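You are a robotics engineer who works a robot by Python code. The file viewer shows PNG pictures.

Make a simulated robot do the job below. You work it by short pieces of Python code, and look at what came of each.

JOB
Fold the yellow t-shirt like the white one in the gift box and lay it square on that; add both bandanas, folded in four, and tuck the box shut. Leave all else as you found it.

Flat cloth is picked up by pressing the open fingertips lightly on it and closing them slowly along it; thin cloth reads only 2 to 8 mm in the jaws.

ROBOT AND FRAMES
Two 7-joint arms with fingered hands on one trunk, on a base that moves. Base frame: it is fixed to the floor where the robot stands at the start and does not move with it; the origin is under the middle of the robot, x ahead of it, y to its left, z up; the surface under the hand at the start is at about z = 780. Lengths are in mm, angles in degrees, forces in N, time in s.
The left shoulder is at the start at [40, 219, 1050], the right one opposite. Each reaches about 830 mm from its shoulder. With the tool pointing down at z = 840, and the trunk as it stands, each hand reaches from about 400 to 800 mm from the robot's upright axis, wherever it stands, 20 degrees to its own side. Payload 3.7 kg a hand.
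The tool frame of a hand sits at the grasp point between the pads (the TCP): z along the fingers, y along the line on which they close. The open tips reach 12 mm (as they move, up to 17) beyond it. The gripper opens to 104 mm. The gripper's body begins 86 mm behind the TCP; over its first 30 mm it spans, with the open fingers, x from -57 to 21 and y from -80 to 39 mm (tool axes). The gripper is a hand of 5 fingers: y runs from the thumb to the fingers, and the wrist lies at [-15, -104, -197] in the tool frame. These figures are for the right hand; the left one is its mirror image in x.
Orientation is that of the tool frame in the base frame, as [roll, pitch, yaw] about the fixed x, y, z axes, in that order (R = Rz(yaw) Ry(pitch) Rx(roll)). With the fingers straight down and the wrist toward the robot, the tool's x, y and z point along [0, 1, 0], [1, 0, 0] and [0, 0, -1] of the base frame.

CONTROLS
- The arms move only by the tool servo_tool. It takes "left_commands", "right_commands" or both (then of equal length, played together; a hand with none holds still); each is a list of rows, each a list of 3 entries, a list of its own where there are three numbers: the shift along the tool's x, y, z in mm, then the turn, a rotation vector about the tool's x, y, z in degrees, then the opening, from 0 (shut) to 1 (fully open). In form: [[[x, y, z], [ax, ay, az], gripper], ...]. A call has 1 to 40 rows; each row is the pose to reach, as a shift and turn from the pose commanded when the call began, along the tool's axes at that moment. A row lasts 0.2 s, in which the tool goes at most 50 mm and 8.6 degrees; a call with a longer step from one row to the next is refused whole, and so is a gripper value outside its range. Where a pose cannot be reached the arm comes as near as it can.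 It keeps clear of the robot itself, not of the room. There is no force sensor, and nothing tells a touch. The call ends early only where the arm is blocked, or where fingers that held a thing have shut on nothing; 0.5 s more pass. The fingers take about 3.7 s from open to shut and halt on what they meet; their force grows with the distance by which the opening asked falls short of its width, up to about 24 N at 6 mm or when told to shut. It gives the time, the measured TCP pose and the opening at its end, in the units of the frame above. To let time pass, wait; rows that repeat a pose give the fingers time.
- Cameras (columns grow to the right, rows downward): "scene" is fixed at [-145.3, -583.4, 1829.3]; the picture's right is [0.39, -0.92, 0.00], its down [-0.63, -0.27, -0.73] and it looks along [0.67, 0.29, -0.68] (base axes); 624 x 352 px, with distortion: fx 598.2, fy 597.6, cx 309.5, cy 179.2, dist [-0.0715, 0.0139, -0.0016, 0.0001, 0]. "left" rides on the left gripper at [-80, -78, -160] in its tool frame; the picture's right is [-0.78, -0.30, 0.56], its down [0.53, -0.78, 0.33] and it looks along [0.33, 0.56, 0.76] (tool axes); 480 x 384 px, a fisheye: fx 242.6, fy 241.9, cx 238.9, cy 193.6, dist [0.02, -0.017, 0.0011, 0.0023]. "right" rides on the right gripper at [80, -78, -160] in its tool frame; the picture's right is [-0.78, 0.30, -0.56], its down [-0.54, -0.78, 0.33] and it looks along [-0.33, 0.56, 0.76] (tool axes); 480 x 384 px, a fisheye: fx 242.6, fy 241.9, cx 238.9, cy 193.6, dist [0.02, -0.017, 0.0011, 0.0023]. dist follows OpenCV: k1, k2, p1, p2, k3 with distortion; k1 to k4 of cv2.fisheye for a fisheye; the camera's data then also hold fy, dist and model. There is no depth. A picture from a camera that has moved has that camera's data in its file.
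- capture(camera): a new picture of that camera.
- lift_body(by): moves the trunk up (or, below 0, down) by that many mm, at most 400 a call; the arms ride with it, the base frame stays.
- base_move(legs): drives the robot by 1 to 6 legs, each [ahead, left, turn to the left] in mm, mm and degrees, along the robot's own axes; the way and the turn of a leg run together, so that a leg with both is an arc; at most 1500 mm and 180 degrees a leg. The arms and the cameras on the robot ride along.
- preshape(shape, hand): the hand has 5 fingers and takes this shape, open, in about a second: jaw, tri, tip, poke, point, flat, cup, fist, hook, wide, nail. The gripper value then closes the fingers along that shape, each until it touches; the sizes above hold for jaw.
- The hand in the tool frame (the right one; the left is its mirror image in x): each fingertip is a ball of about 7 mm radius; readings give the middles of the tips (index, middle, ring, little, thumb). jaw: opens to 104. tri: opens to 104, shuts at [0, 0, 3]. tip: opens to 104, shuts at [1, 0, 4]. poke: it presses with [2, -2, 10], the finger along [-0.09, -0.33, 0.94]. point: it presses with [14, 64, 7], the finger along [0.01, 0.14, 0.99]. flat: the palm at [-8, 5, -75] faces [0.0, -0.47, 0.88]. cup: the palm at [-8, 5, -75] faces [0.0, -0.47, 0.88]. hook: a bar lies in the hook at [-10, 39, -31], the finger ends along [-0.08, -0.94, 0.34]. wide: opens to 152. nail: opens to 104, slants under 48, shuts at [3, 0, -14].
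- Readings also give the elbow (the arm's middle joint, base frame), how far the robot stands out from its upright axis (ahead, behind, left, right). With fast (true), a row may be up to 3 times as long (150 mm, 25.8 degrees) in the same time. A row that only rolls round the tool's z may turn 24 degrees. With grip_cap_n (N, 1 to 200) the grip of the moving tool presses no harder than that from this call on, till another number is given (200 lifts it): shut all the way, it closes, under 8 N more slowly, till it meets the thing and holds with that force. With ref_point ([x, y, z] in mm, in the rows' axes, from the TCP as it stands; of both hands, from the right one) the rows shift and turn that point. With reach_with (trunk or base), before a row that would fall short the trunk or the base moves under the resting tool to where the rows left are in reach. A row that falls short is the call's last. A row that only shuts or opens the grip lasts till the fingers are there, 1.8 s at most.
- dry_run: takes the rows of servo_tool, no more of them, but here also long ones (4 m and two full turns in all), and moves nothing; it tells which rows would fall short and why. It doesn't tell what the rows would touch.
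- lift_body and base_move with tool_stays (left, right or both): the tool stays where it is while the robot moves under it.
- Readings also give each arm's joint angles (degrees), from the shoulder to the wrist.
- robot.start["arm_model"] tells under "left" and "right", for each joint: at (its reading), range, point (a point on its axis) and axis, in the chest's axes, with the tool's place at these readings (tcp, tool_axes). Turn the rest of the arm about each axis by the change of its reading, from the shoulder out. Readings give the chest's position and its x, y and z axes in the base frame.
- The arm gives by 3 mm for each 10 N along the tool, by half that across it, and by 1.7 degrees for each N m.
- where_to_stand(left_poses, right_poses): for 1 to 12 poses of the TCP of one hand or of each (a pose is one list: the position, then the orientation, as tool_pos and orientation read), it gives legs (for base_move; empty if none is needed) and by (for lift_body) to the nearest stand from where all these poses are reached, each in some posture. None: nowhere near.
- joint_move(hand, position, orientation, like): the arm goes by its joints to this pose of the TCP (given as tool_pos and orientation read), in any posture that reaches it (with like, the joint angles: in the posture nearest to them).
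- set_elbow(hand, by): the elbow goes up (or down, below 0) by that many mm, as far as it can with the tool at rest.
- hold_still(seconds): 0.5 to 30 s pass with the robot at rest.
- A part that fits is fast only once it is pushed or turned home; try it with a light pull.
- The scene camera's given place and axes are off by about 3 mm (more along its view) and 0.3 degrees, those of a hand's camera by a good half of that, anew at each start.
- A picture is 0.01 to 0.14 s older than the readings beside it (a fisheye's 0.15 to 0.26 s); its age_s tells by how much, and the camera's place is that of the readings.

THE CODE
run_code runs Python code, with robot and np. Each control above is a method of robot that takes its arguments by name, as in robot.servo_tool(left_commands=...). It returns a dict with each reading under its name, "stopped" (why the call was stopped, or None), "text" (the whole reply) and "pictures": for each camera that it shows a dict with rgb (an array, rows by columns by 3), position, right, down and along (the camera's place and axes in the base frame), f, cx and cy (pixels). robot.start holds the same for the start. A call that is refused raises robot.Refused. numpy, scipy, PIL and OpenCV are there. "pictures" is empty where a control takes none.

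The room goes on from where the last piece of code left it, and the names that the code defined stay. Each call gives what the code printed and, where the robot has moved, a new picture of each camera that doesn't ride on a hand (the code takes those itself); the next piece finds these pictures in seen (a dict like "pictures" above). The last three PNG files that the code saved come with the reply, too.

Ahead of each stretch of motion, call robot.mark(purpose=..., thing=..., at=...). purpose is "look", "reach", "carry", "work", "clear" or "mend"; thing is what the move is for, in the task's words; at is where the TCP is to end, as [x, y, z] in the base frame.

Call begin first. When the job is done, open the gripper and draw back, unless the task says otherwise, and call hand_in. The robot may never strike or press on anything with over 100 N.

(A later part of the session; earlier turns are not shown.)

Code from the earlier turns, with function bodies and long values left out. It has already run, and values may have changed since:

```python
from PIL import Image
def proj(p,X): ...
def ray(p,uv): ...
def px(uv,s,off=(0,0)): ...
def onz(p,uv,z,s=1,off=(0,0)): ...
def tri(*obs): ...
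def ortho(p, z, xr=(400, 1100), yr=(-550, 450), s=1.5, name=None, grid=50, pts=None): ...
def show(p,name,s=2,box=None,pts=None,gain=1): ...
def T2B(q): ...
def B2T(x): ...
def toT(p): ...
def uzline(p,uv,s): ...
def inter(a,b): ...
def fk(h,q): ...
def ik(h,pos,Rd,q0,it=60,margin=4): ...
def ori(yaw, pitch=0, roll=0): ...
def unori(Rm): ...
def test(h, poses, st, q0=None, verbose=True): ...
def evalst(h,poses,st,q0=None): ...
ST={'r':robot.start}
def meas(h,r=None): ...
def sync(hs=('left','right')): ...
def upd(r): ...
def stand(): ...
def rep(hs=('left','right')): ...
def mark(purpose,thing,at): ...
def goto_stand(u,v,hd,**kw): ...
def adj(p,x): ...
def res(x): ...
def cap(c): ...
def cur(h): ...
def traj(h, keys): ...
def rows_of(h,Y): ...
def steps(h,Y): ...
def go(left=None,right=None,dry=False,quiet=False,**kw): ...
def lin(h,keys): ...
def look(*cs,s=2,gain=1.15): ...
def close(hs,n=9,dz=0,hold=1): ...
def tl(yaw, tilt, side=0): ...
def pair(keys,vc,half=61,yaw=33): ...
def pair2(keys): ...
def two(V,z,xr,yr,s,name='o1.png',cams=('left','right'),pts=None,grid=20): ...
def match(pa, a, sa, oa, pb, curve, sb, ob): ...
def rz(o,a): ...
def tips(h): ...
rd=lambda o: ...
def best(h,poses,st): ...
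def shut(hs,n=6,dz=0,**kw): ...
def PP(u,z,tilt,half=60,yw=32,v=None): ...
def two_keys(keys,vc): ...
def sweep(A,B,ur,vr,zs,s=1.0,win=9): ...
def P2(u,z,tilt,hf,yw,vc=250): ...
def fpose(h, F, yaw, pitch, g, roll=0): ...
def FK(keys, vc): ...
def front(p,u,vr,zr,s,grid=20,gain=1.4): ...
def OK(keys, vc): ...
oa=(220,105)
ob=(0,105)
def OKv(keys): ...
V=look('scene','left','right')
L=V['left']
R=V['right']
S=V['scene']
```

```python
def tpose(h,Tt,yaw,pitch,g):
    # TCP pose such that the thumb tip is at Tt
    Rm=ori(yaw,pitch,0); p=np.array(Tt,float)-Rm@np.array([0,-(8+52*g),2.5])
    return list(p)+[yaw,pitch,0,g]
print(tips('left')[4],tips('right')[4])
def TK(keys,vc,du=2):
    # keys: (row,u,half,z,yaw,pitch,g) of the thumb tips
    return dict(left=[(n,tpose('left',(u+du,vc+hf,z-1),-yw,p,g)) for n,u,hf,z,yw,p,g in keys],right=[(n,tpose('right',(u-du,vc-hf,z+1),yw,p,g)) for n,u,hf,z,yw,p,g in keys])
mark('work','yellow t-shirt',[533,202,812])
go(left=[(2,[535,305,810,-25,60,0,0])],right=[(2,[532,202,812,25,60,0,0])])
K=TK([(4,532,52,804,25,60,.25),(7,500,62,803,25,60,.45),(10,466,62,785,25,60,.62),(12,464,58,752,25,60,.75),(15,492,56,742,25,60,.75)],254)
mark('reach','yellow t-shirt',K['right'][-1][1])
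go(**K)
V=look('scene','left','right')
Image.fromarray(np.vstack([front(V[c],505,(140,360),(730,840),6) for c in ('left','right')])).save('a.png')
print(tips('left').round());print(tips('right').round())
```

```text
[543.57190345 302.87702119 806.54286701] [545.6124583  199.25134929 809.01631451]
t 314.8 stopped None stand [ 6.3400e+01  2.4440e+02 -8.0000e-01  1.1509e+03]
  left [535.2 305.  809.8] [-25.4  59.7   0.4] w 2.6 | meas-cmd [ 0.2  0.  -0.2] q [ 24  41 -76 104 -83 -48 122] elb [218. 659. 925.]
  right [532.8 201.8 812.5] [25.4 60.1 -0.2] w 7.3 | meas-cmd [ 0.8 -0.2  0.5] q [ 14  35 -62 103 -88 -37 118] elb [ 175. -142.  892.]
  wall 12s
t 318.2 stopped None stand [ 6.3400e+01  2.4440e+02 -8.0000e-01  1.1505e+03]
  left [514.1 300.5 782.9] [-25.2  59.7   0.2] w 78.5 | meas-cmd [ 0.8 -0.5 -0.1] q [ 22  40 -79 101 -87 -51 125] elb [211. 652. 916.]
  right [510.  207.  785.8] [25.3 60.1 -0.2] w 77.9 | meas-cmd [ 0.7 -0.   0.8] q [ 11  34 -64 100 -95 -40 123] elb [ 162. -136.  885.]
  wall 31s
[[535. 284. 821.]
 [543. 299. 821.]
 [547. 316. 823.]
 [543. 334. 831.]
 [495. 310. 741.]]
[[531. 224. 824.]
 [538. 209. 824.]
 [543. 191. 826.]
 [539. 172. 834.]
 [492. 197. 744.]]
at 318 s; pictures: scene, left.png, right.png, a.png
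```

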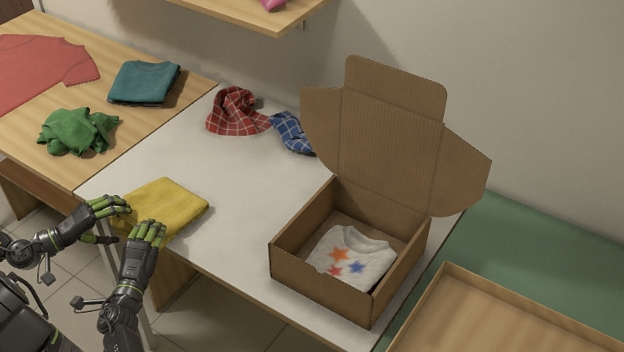

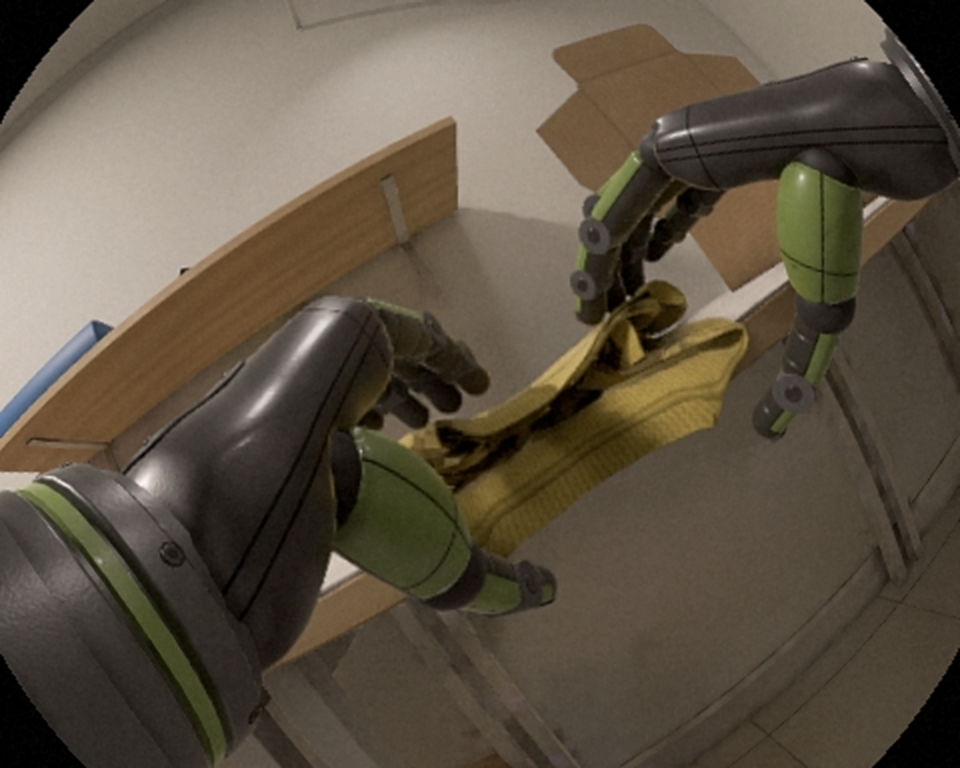

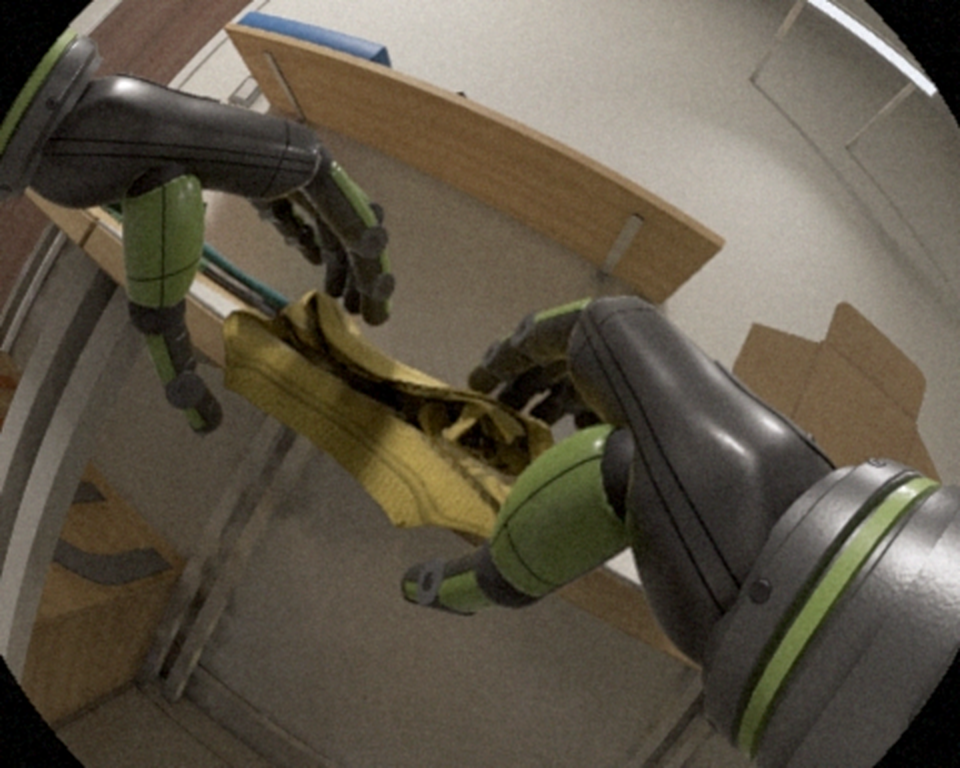

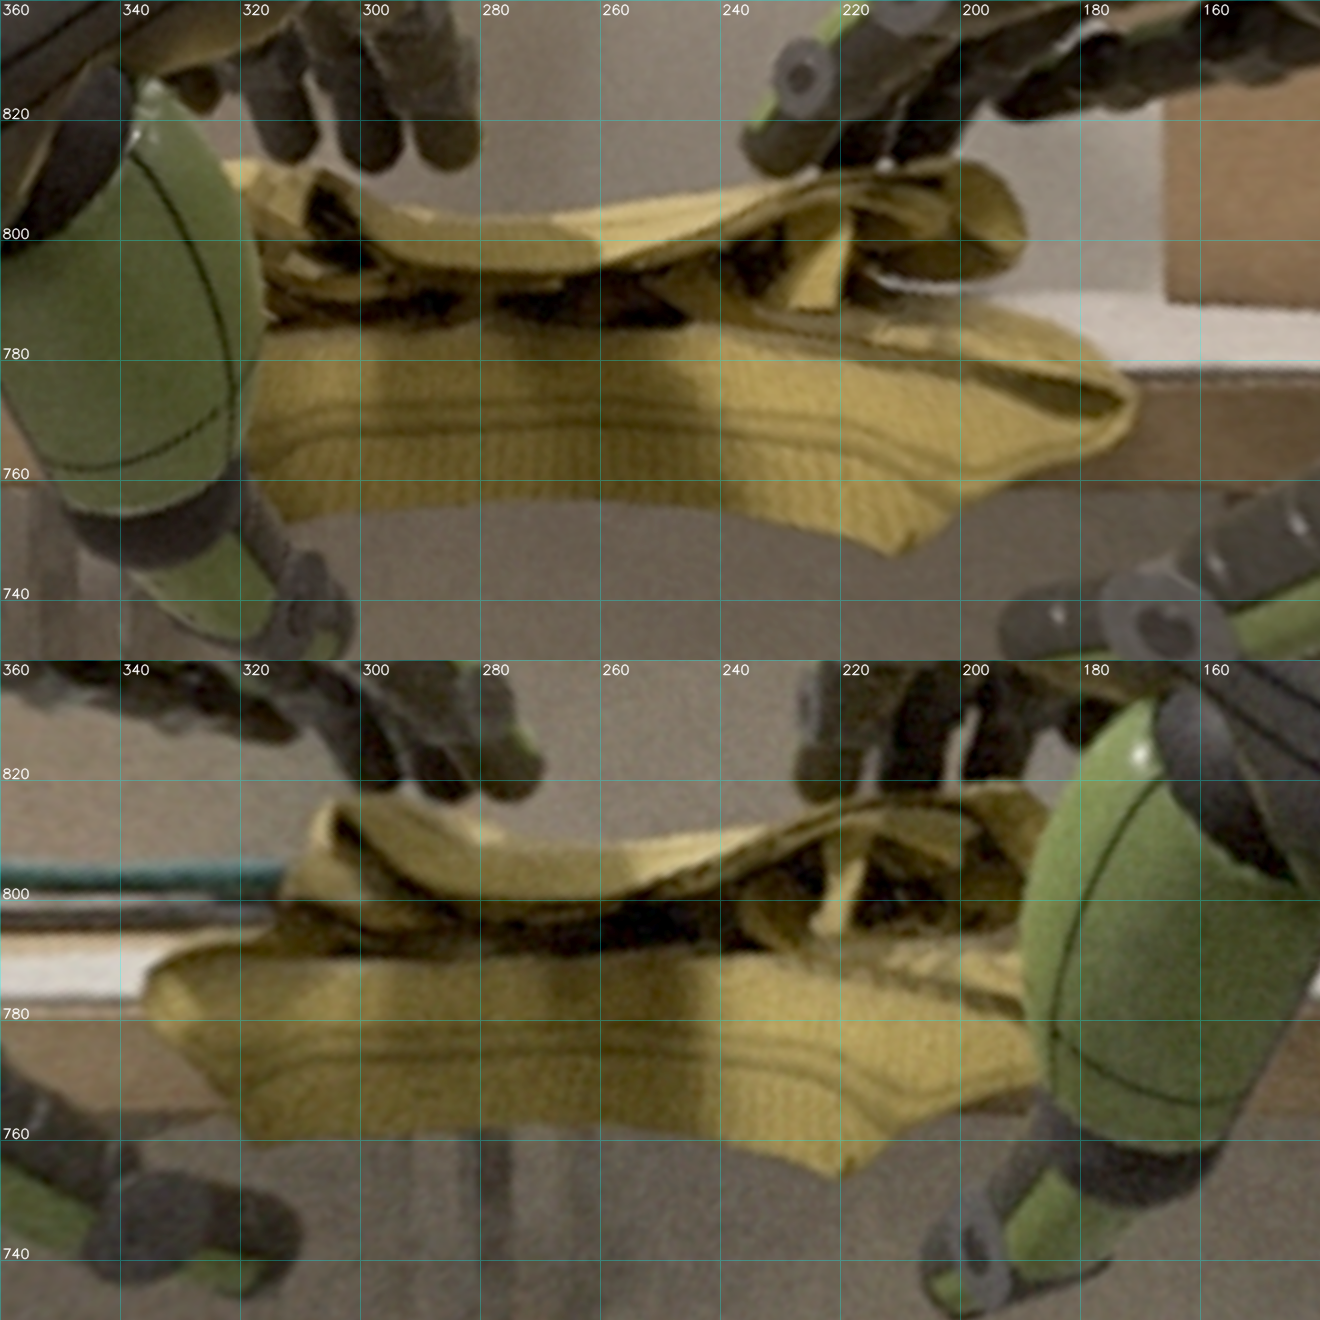

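```python
def FK2(keys,vl,vr,du=2.5):
    # keys: (row,u,z,yaw,pitch,g) of the fingertips
    return dict(left=[(n,fpose('left',(u+du,vl,z-1),-yw,p,g)) for n,u,z,yw,p,g in keys],right=[(n,fpose('right',(u-du,vr,z+1),yw,p,g)) for n,u,z,yw,p,g in keys])
K=FK2([(2,547,818,25,60,.7),(4,546,804,25,60,.66),(7,528,802,25,60,.58),(16,525,801,25,60,0),(17,525,801,25,60,0)],297,203)
for h in K:
    Y=traj(h,K[h]); print(h,[tuple((y[:3]+ori(*y[3:6])@np.array([0,-(8+52*y[6]),2.5])).round()[[0,2]].astype(int).tolist()) for y in Y])
mark('reach','yellow t-shirt',K['right'][-1][1])
go(**K,grip_cap_n=14)
V=look('scene','left','right')
Image.fromarray(np.vstack([front(V[c],510,(140,360),(740,850),6) for c in ('left','right')])).save('a.png')
print(tips('left').round());print(tips('right').round())
```

```text
left [(502, 741), (508, 741), (508, 736), (509, 731), (505, 732), (498, 734), (495, 736), (496, 740), (499, 746), (502, 753), (506, 761), (510, 769), (513, 776), (516, 782), (518, 786), (519, 788), (519, 788)]
right [(497, 743), (503, 743), (503, 738), (504, 733), (500, 734), (493, 736), (490, 738), (491, 742), (494, 748), (497, 755), (501, 763), (505, 771), (508, 778), (511, 784), (513, 788), (514, 790), (514, 790)]
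t 322.4 stopped None stand [ 6.3400e+01  2.4440e+02 -8.0000e-01  1.1508e+03]
  left [521.2 297.3 796.2] [-25.4  59.8   0.4] w 12.9 | meas-cmd [ 0.6 -0.2  0.5] q [ 23  40 -77 103 -85 -49 122] elb [213. 653. 917.]
  right [516.1 202.5 798.2] [25.4 60.1 -0.2] w 14.5 | meas-cmd [ 0.6 -0.1  0.5] q [ 12  35 -64 102 -92 -39 121] elb [ 166. -142.  890.]
  wall 62s
[[527. 288. 804.]
 [535. 303. 807.]
 [539. 320. 806.]
 [536. 337. 813.]
 [518. 296. 792.]]
[[523. 212. 808.]
 [530. 196. 809.]
 [533. 179. 808.]
 [531. 162. 815.]
 [512. 202. 793.]]
at 323 s; pictures: scene, left.png, right.png, a.png
```

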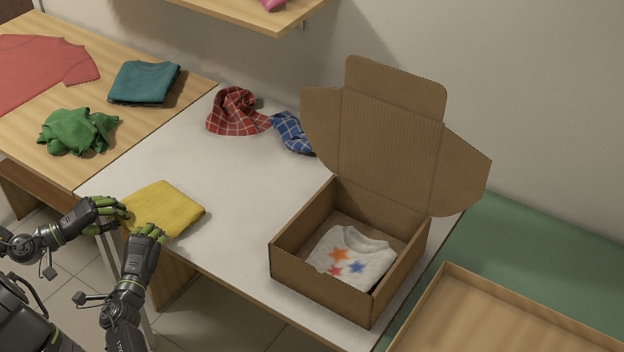

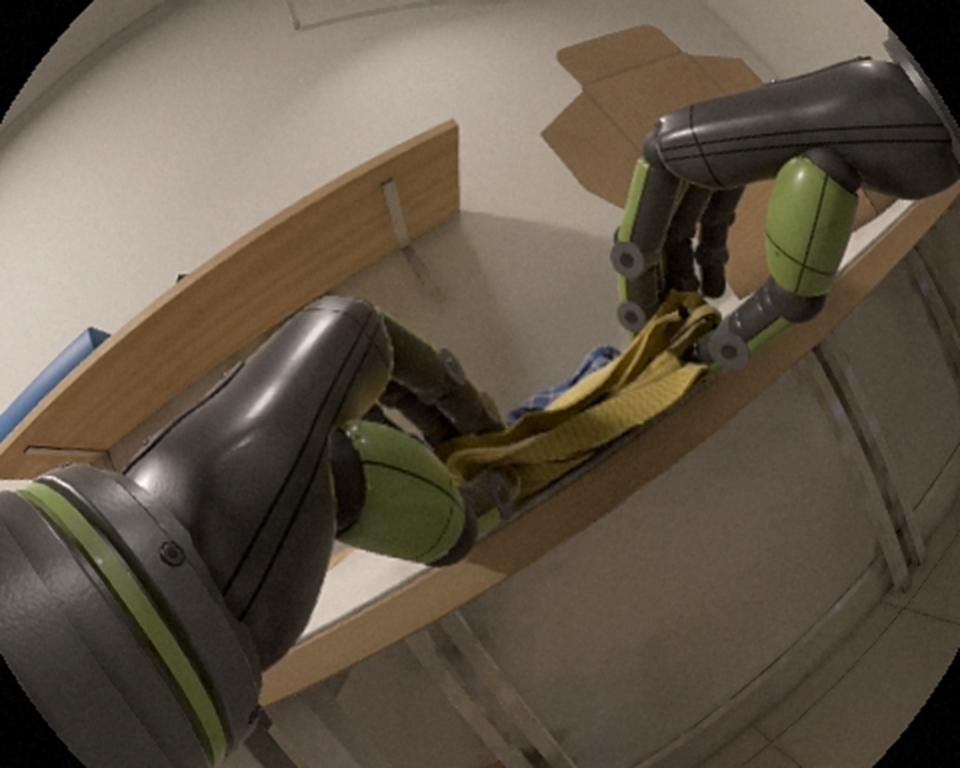

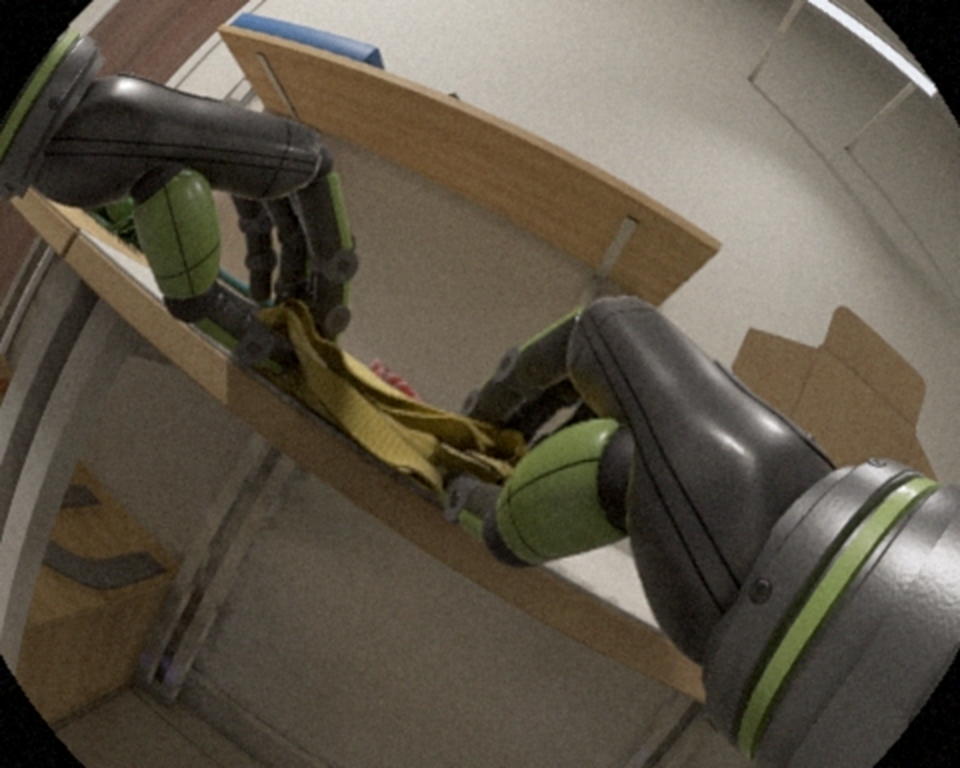

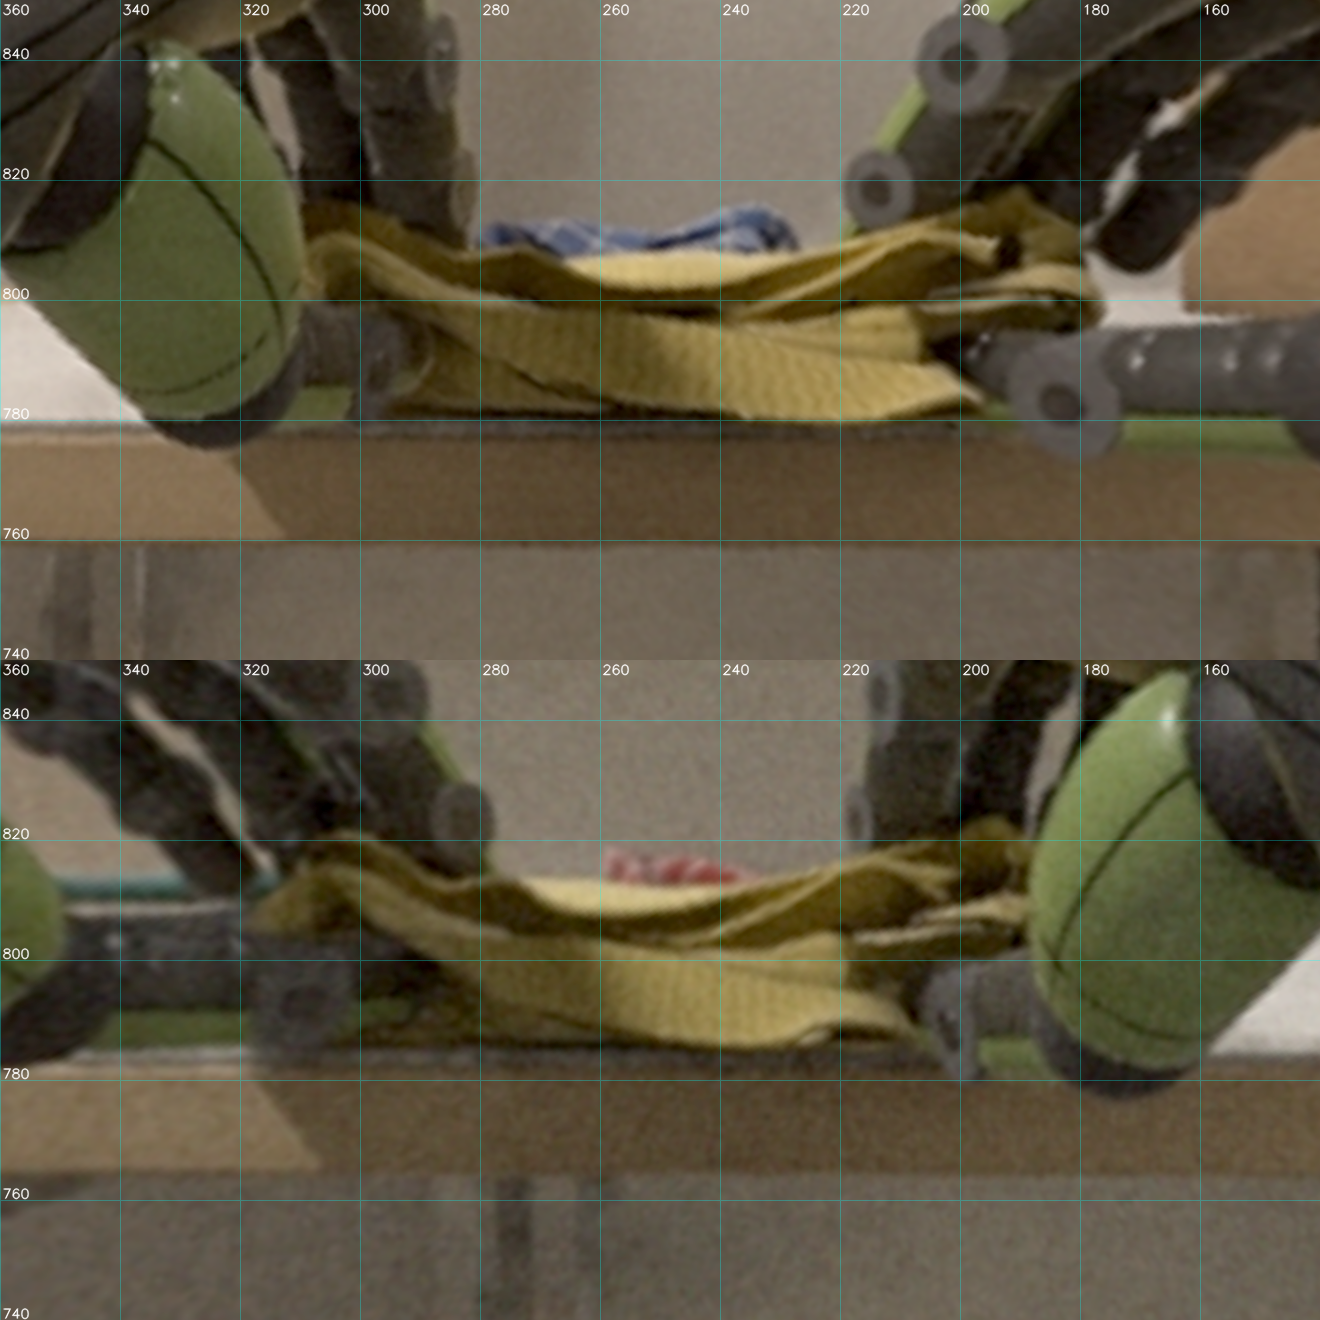

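```python
mark('carry','yellow t-shirt',[622,202,1001])
go(**OKv([(3,528,250,828,57,0,47,25),(6,558,250,888,47,0,48,26),(9,596,250,946,35,0,48,27),(13,621,250,1000,22,0,48,28)]))
V=look('scene','left','right')
print(ST['r']['stands out'],ST['r']['trunk travel left (down, up)'])
```

```text
t 326.7 stopped None stand [ 6.3300e+01  2.4440e+02 -8.0000e-01  1.1498e+03]
  left [620.8 298.1 998.9] [-27.9  21.8   0.1] w 9.6 | meas-cmd [ 0.8  0.1 -0.1] q [ 82  42 -81 112  41 -54  56] elb [ 357.  659. 1119.]
  right [ 622.2  201.5 1001.6] [27.9 22.1  0. ] w 9.6 | meas-cmd [ 0.2 -0.5  0.6] q [ 74  37 -71 110  40 -59  48] elb [ 356. -152. 1083.]
  wall 51s
[600.0, 350.0, 480.0, 470.0] [-388.0, 83.0]
at 328 s; pictures: scene, scene_z.png, left.png, right.png
```

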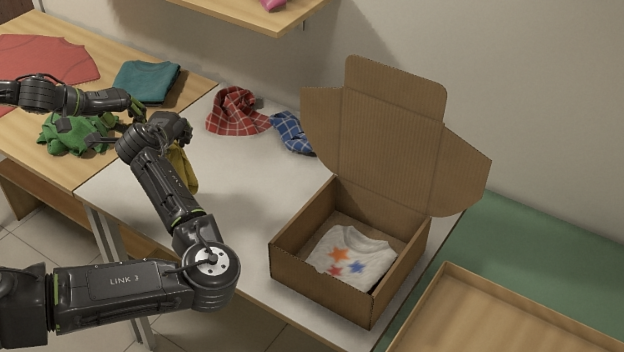

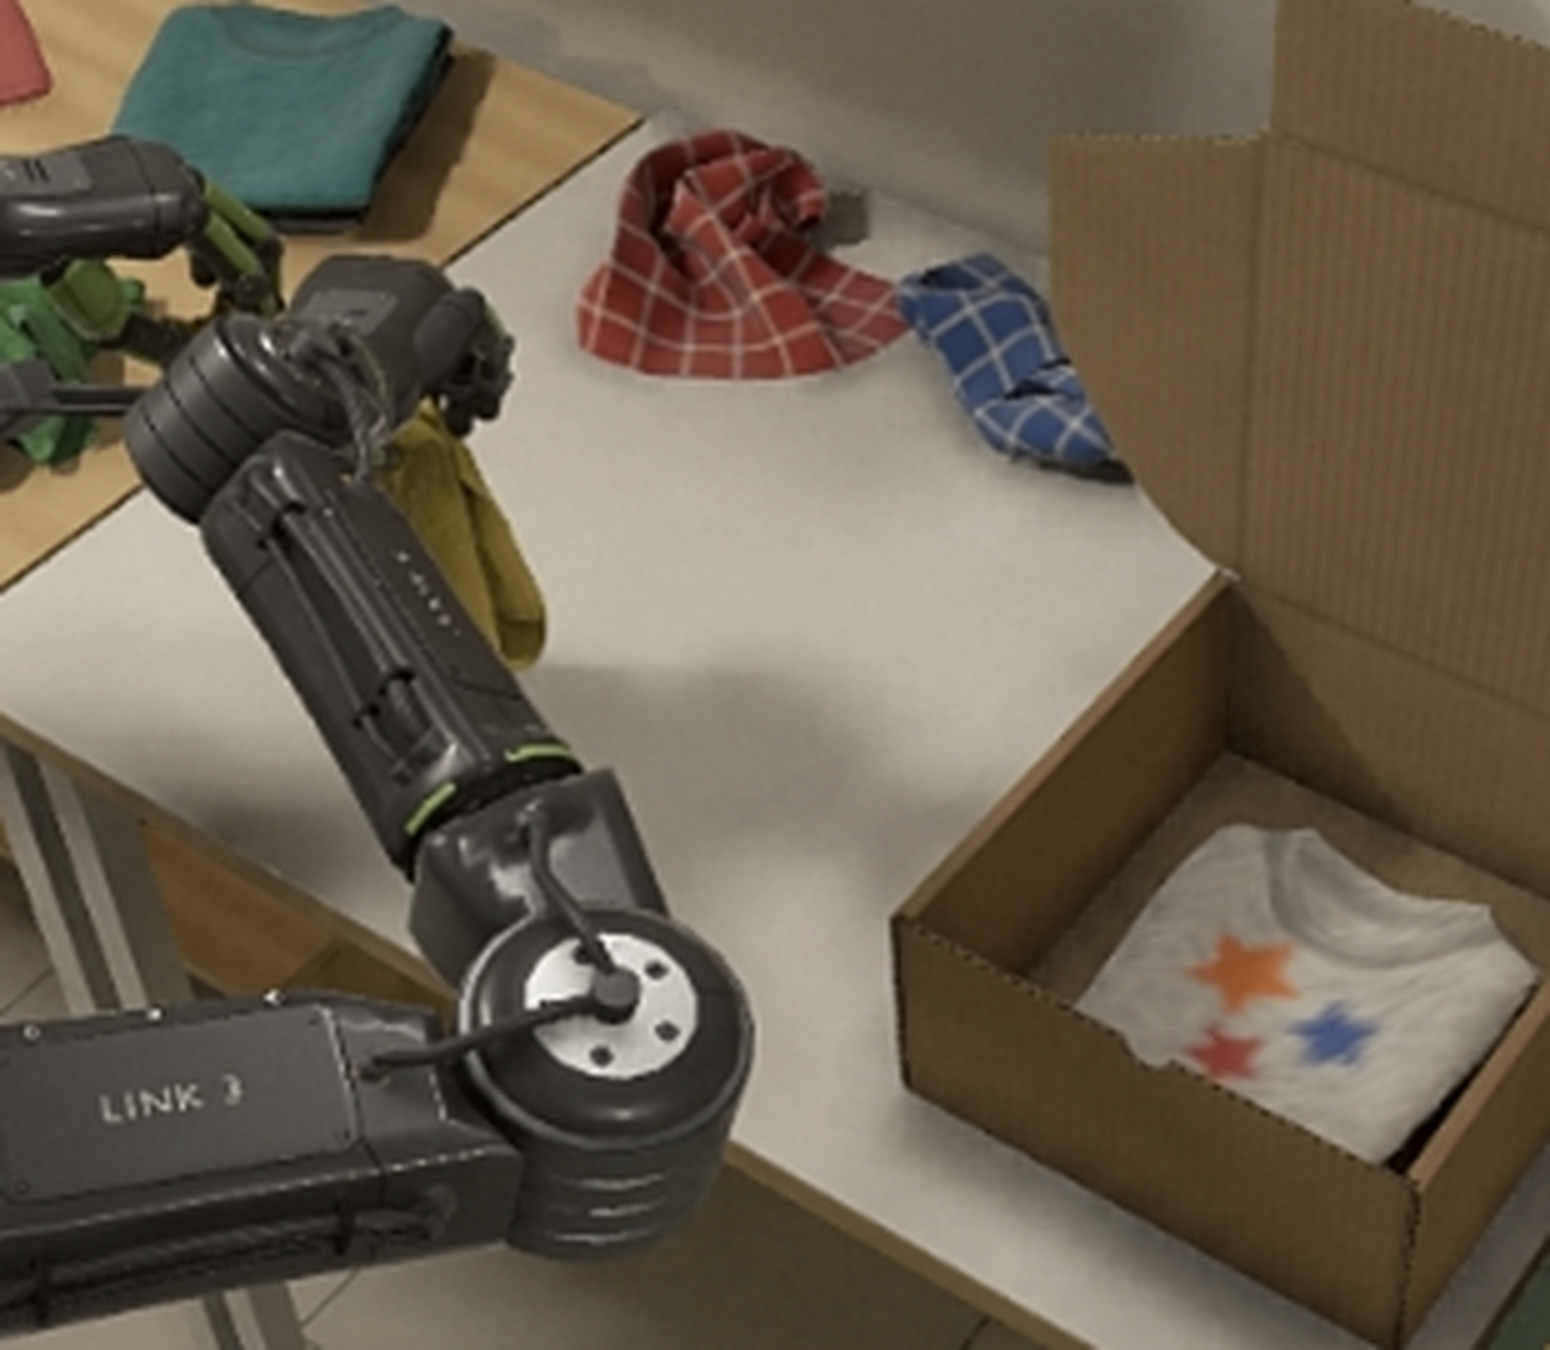

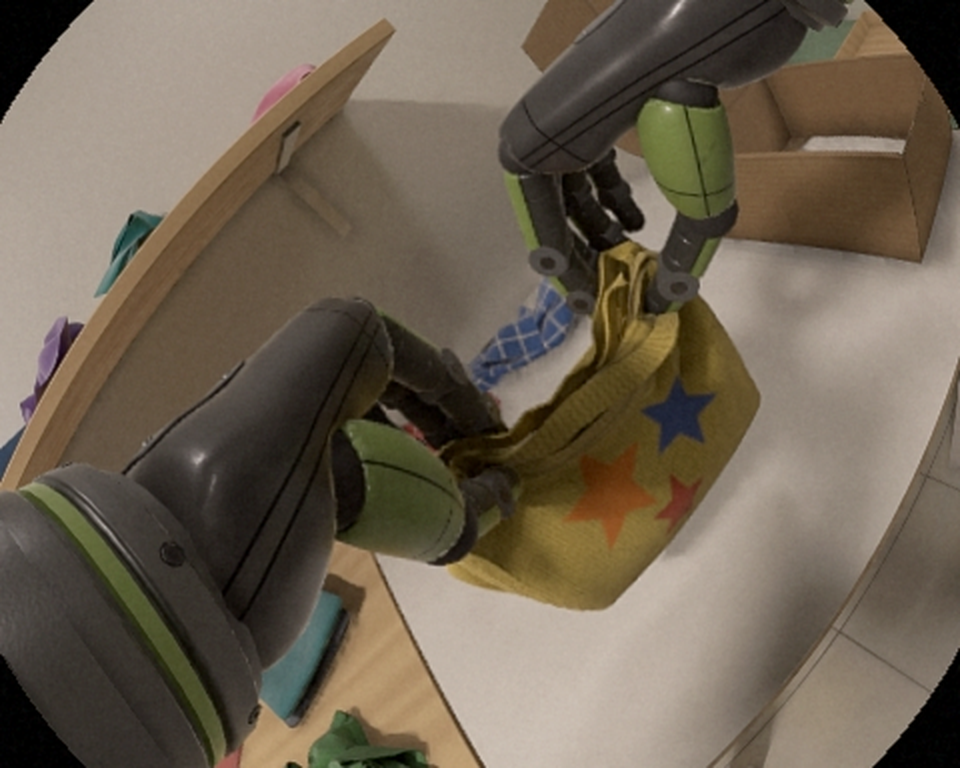

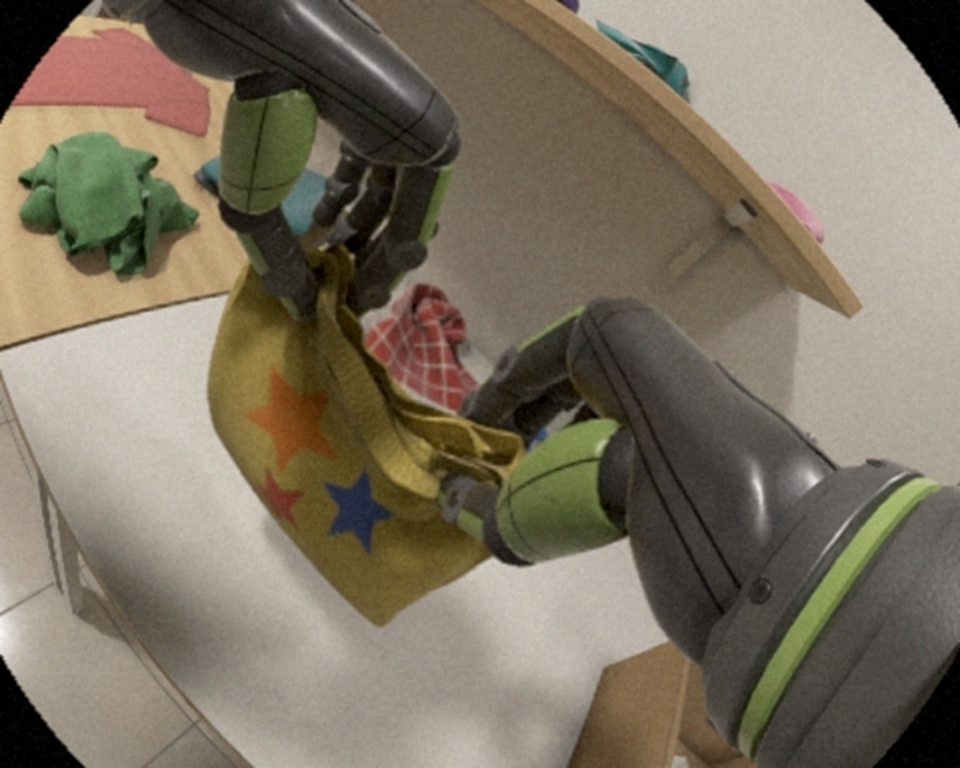

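```python
L=V['left'];R=V['right'];S=V['scene']
show(L,'a.png',8,(210,110,390,310),gain=1.6)
show(R,'b.png',8,(95,110,275,320),gain=1.6)
print('bottom R',tri((L,(760,405),2),(R,(380,626),2)),'bottom L',tri((L,(605,608),2),(R,(212,420),2)))
print('orange',tri((L,(613,492),2),(R,(292,422),2)),'blue',tri((L,(680,412),2),(R,(358,512),2)),'red',tri((L,(681,503),2),(R,(280,497),2)))
ortho(S,780,(200,1150),(-900,100),1.0,'c.png',grid=50);
def P3(u,z,p,vc=-209,hf=48,yw=28): return [u,vc+hf,z,-yw,p,0],[u,vc-hf,z,yw,p,0]
seq=[(650,1085,22),(640,960,20),(700,920,15),(760,870,10),(785,835,5),(700,815,0)]
for st in [(245,-40,-12,1150),(200,-40,-12,1150),(160,-100,-8,1150),(150,-209,0,1150),(245,-40,-12,1210)]:
    print(st,[round(test(h,[P3(*s)[i] for s in seq],st,np.array(ST['r'][h+'_joint angles']),verbose=False),1) for i,h in enumerate(('left','right'))])
```

```text
bottom R (array([619.8, 165.4, 877. ]), [3.9, 3.9]) bottom L (array([609.6, 314.8, 891.8]), [2.9, 2.9])
orange (array([603.9, 269.5, 956.4]), [2.0, 2.0]) blue (array([607.6, 220.4, 948.9]), [1.9, 1.9]) red (array([597.4, 250.8, 919.9]), [3.1, 3.1])
(245, -40, -12, 1150) [np.float64(0.0), np.float64(0.1)]
(200, -40, -12, 1150) [np.float64(0.0), np.float64(0.0)]
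(160, -100, -8, 1150) [np.float64(0.0), np.float64(0.0)]
(150, -209, 0, 1150) [np.float64(0.0), np.float64(0.0)]
(245, -40, -12, 1210) [np.float64(0.1), np.float64(0.0)]
at 328 s; pictures: a.png, b.png, c.png
```

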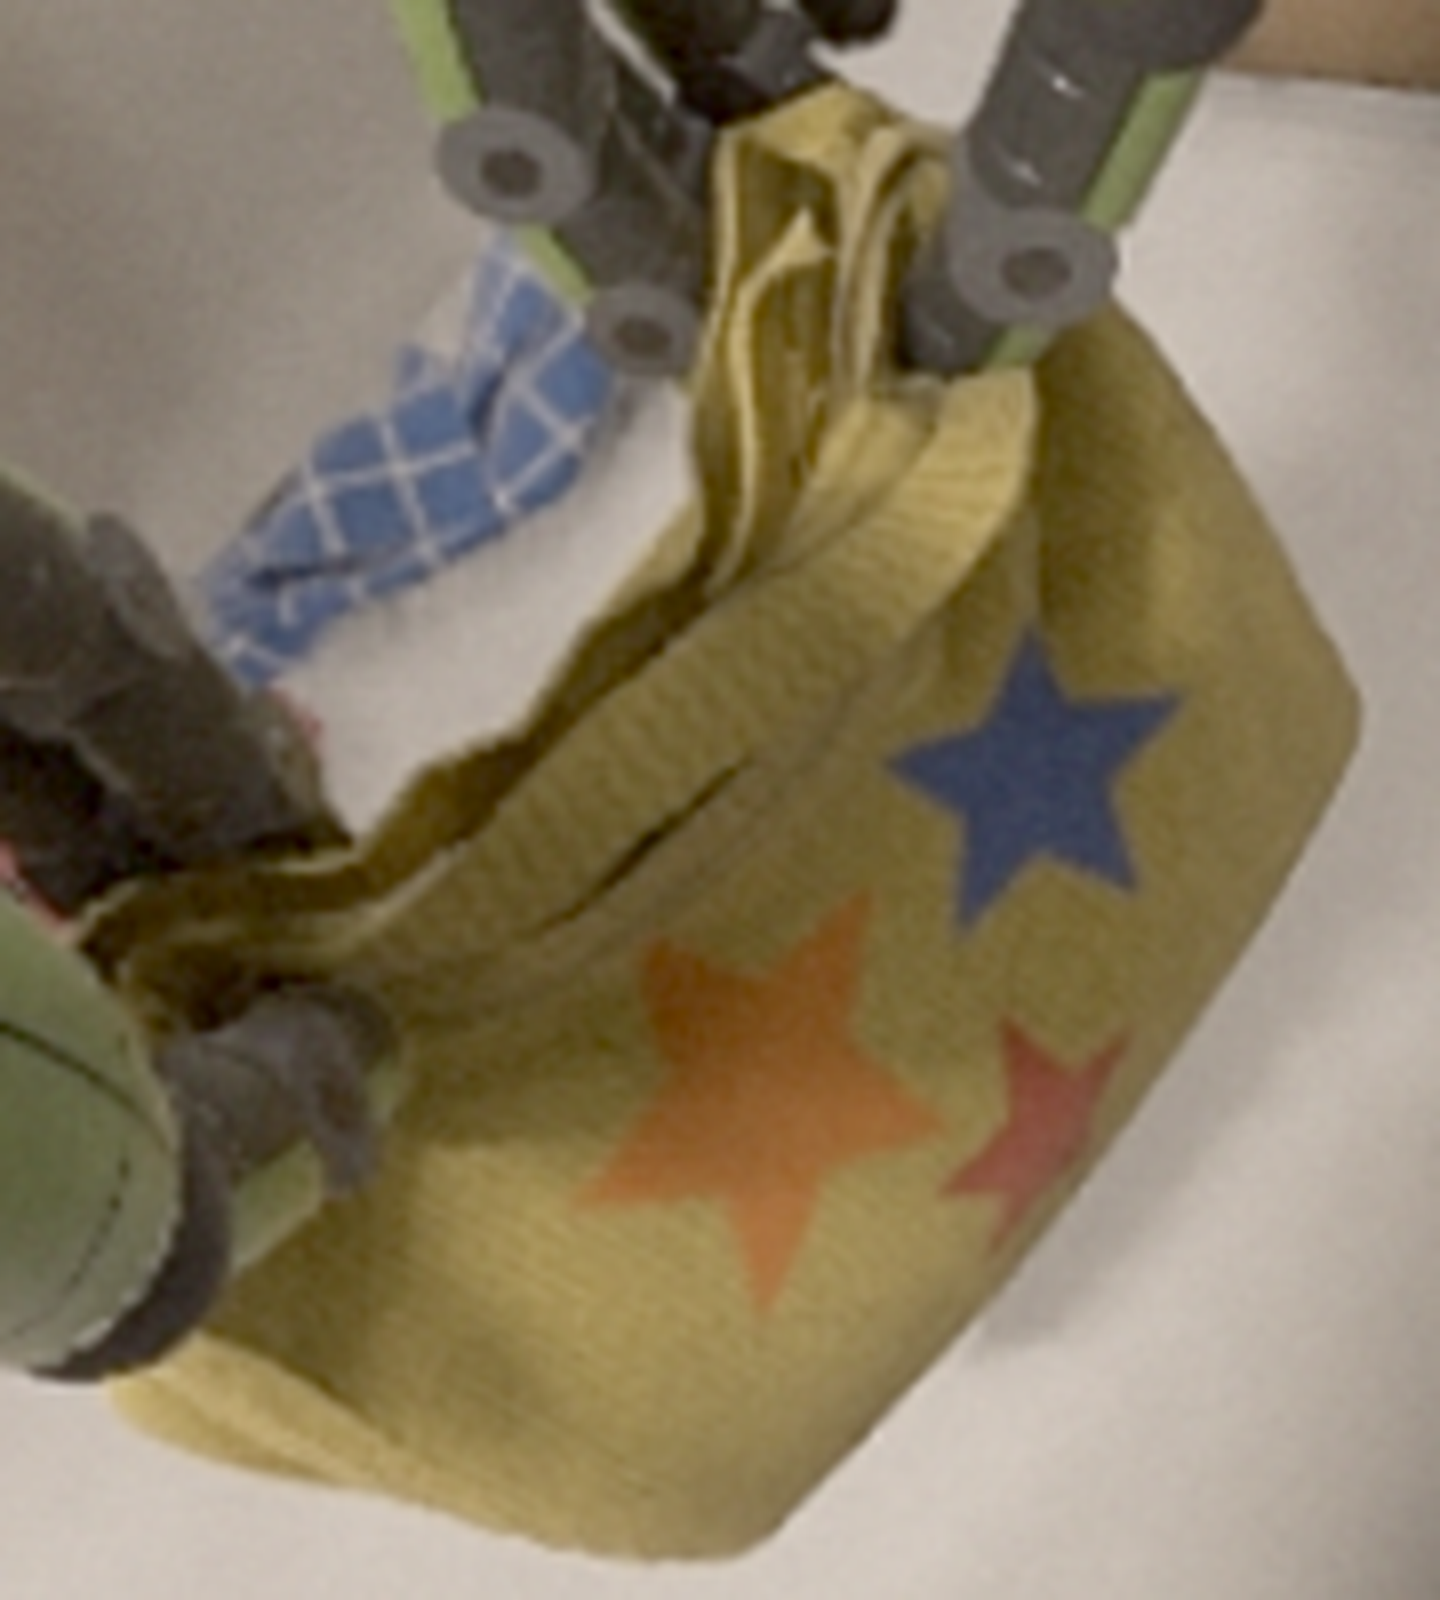

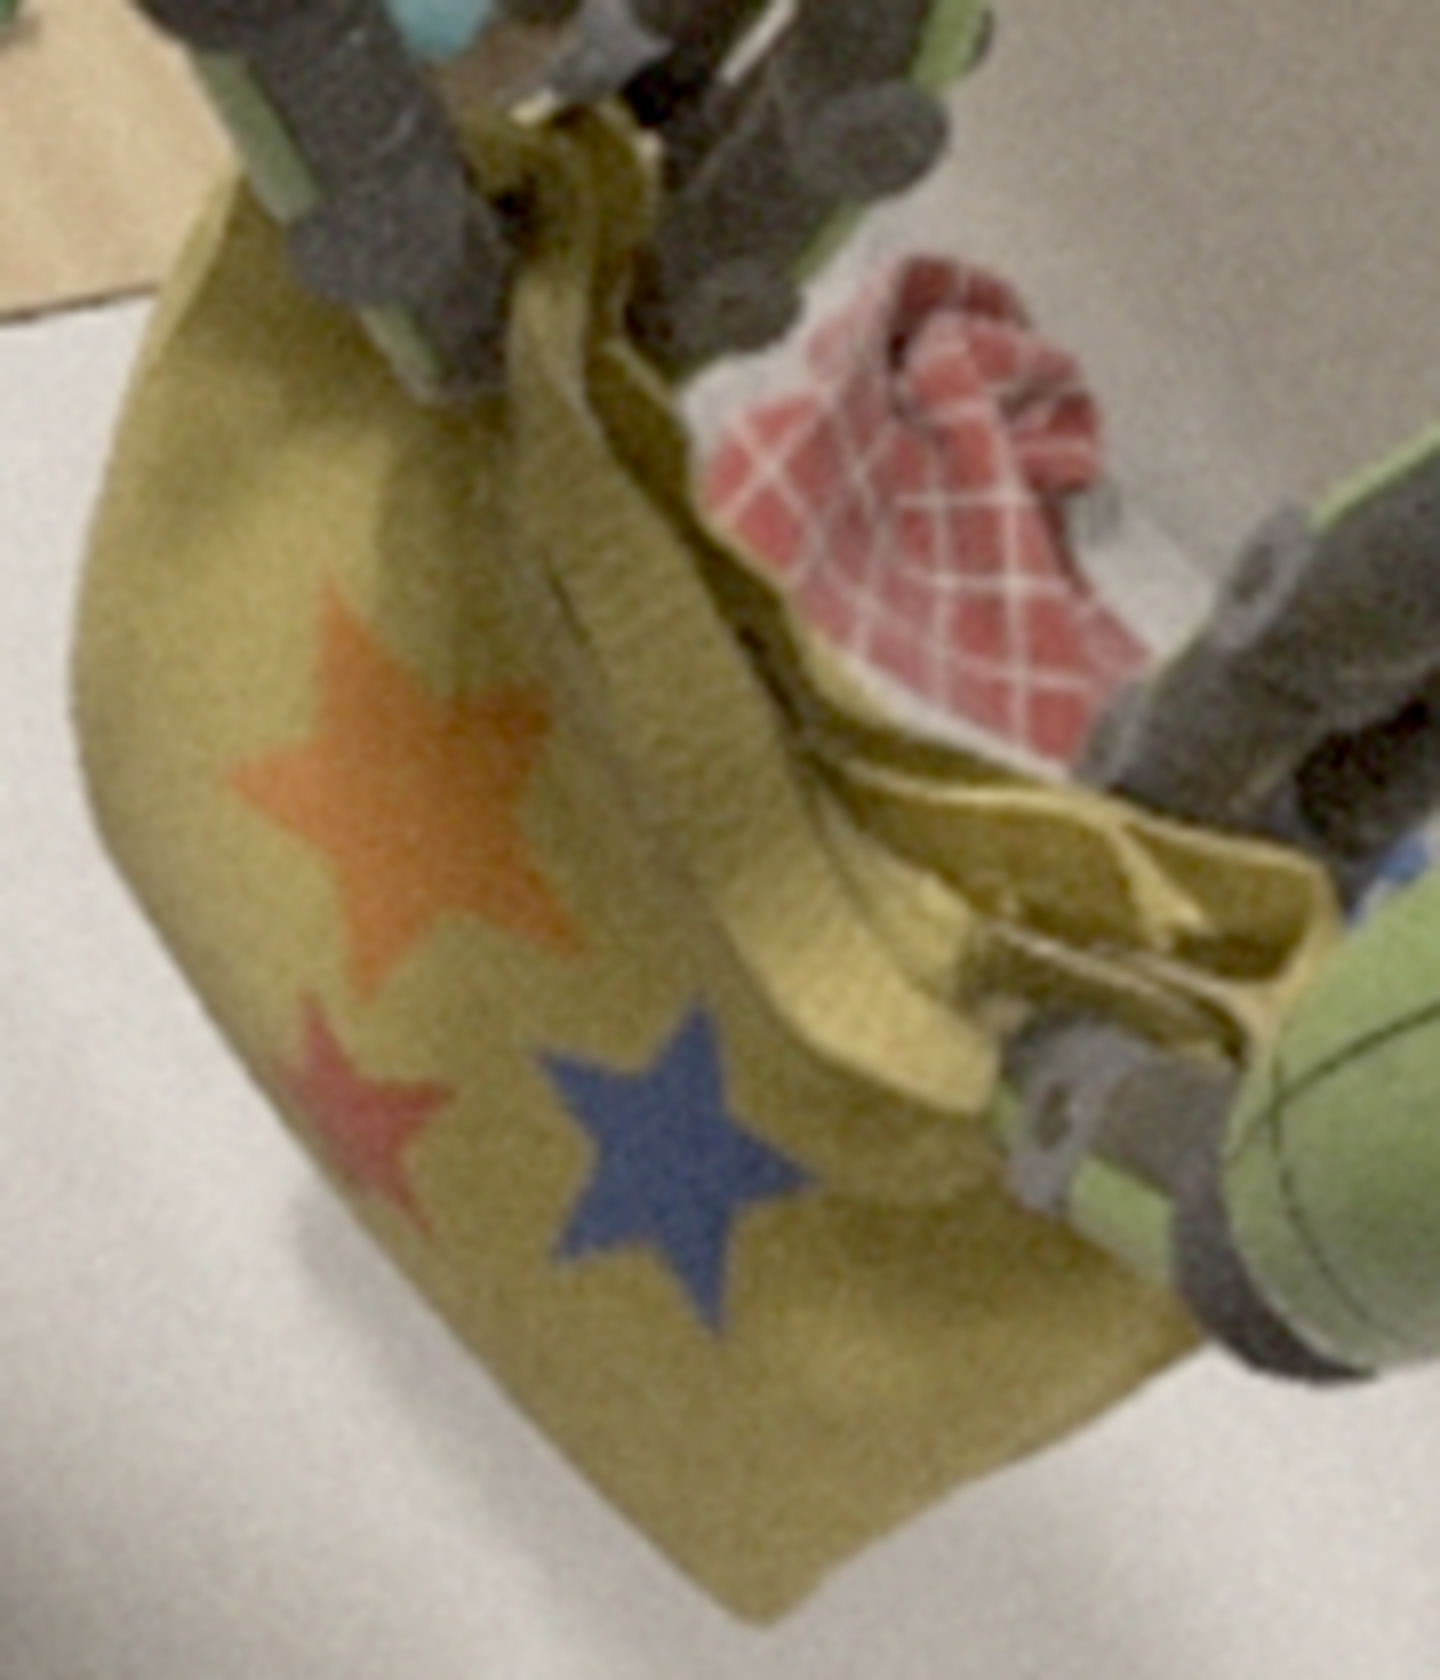

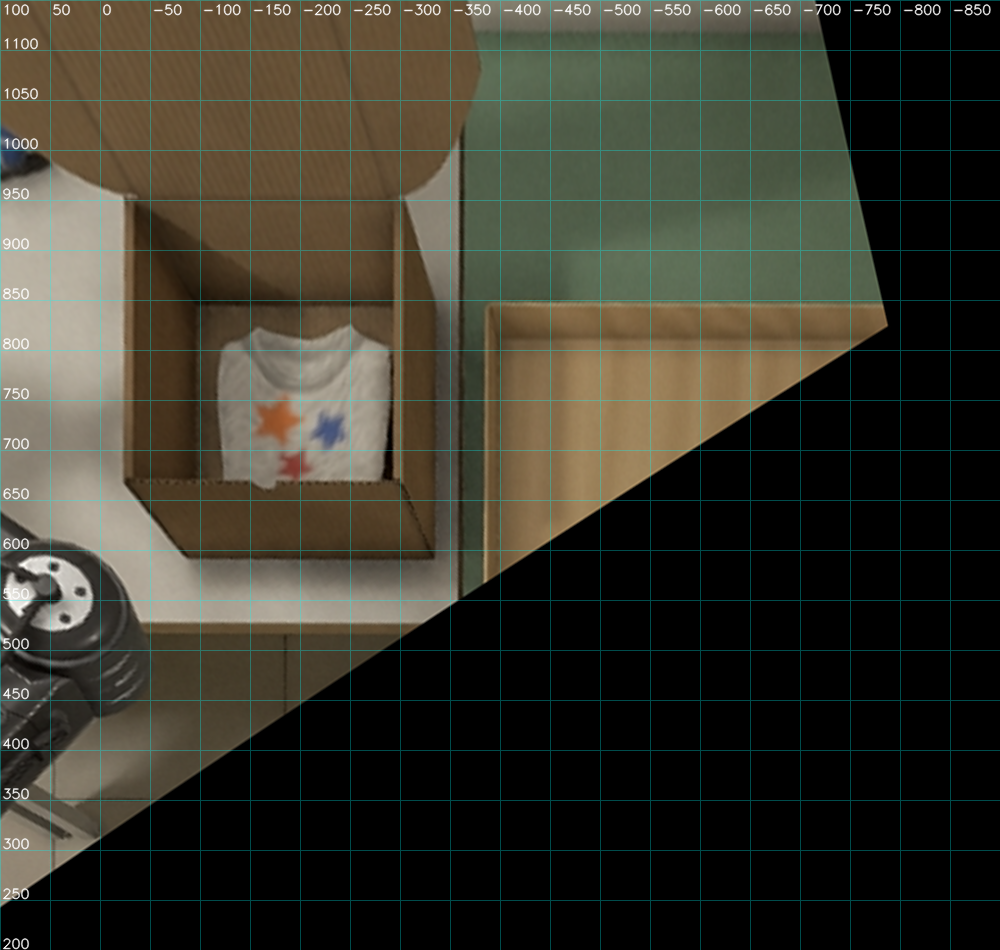

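```python
mark('carry','yellow t-shirt',[670,-200,1078])
go(**OKv([(5,555,250,1078,22,0,48,28)]))
r=goto_stand(195,-50,-12); print(r['stopped']); rep()
V=look('scene','left','right')
```

```text
t 329.9 stopped None stand [ 6.3400e+01  2.4440e+02 -8.0000e-01  1.1504e+03]
  left [ 554.7  298.2 1076.5] [-27.9  21.9   0. ] w 9.6 | meas-cmd [ 0.7  0.2 -0.5] q [ 90  45 -75 125  50 -67  59] elb [ 349.  671. 1158.]
  right [ 556.   202.4 1079. ] [27.8 22.1  0.1] w 9.6 | meas-cmd [0.  0.4 0. ] q [ 82  39 -66 123  48 -73  54] elb [ 355. -162. 1125.]
  wall 32s
None
t 332.7 stopped None stand [ 193.7  -51.4  -11.7 1150.4]
  left [ 686.3  -92.7 1077.1] [-39.   21.9  -0. ] w 9.6 | meas-cmd [0. 0. 0.] q [ 90  45 -75 125  50 -68  59] elb [ 557.  314. 1158.]
  right [ 670.4 -186.4 1079.3] [16.8 22.1  0.1] w 9.2 | meas-cmd [0. 0. 0.] q [ 82  39 -66 123  48 -73  54] elb [ 404. -506. 1125.]
at 333 s; pictures: scene, scene_z.png, left.png, right.png
```

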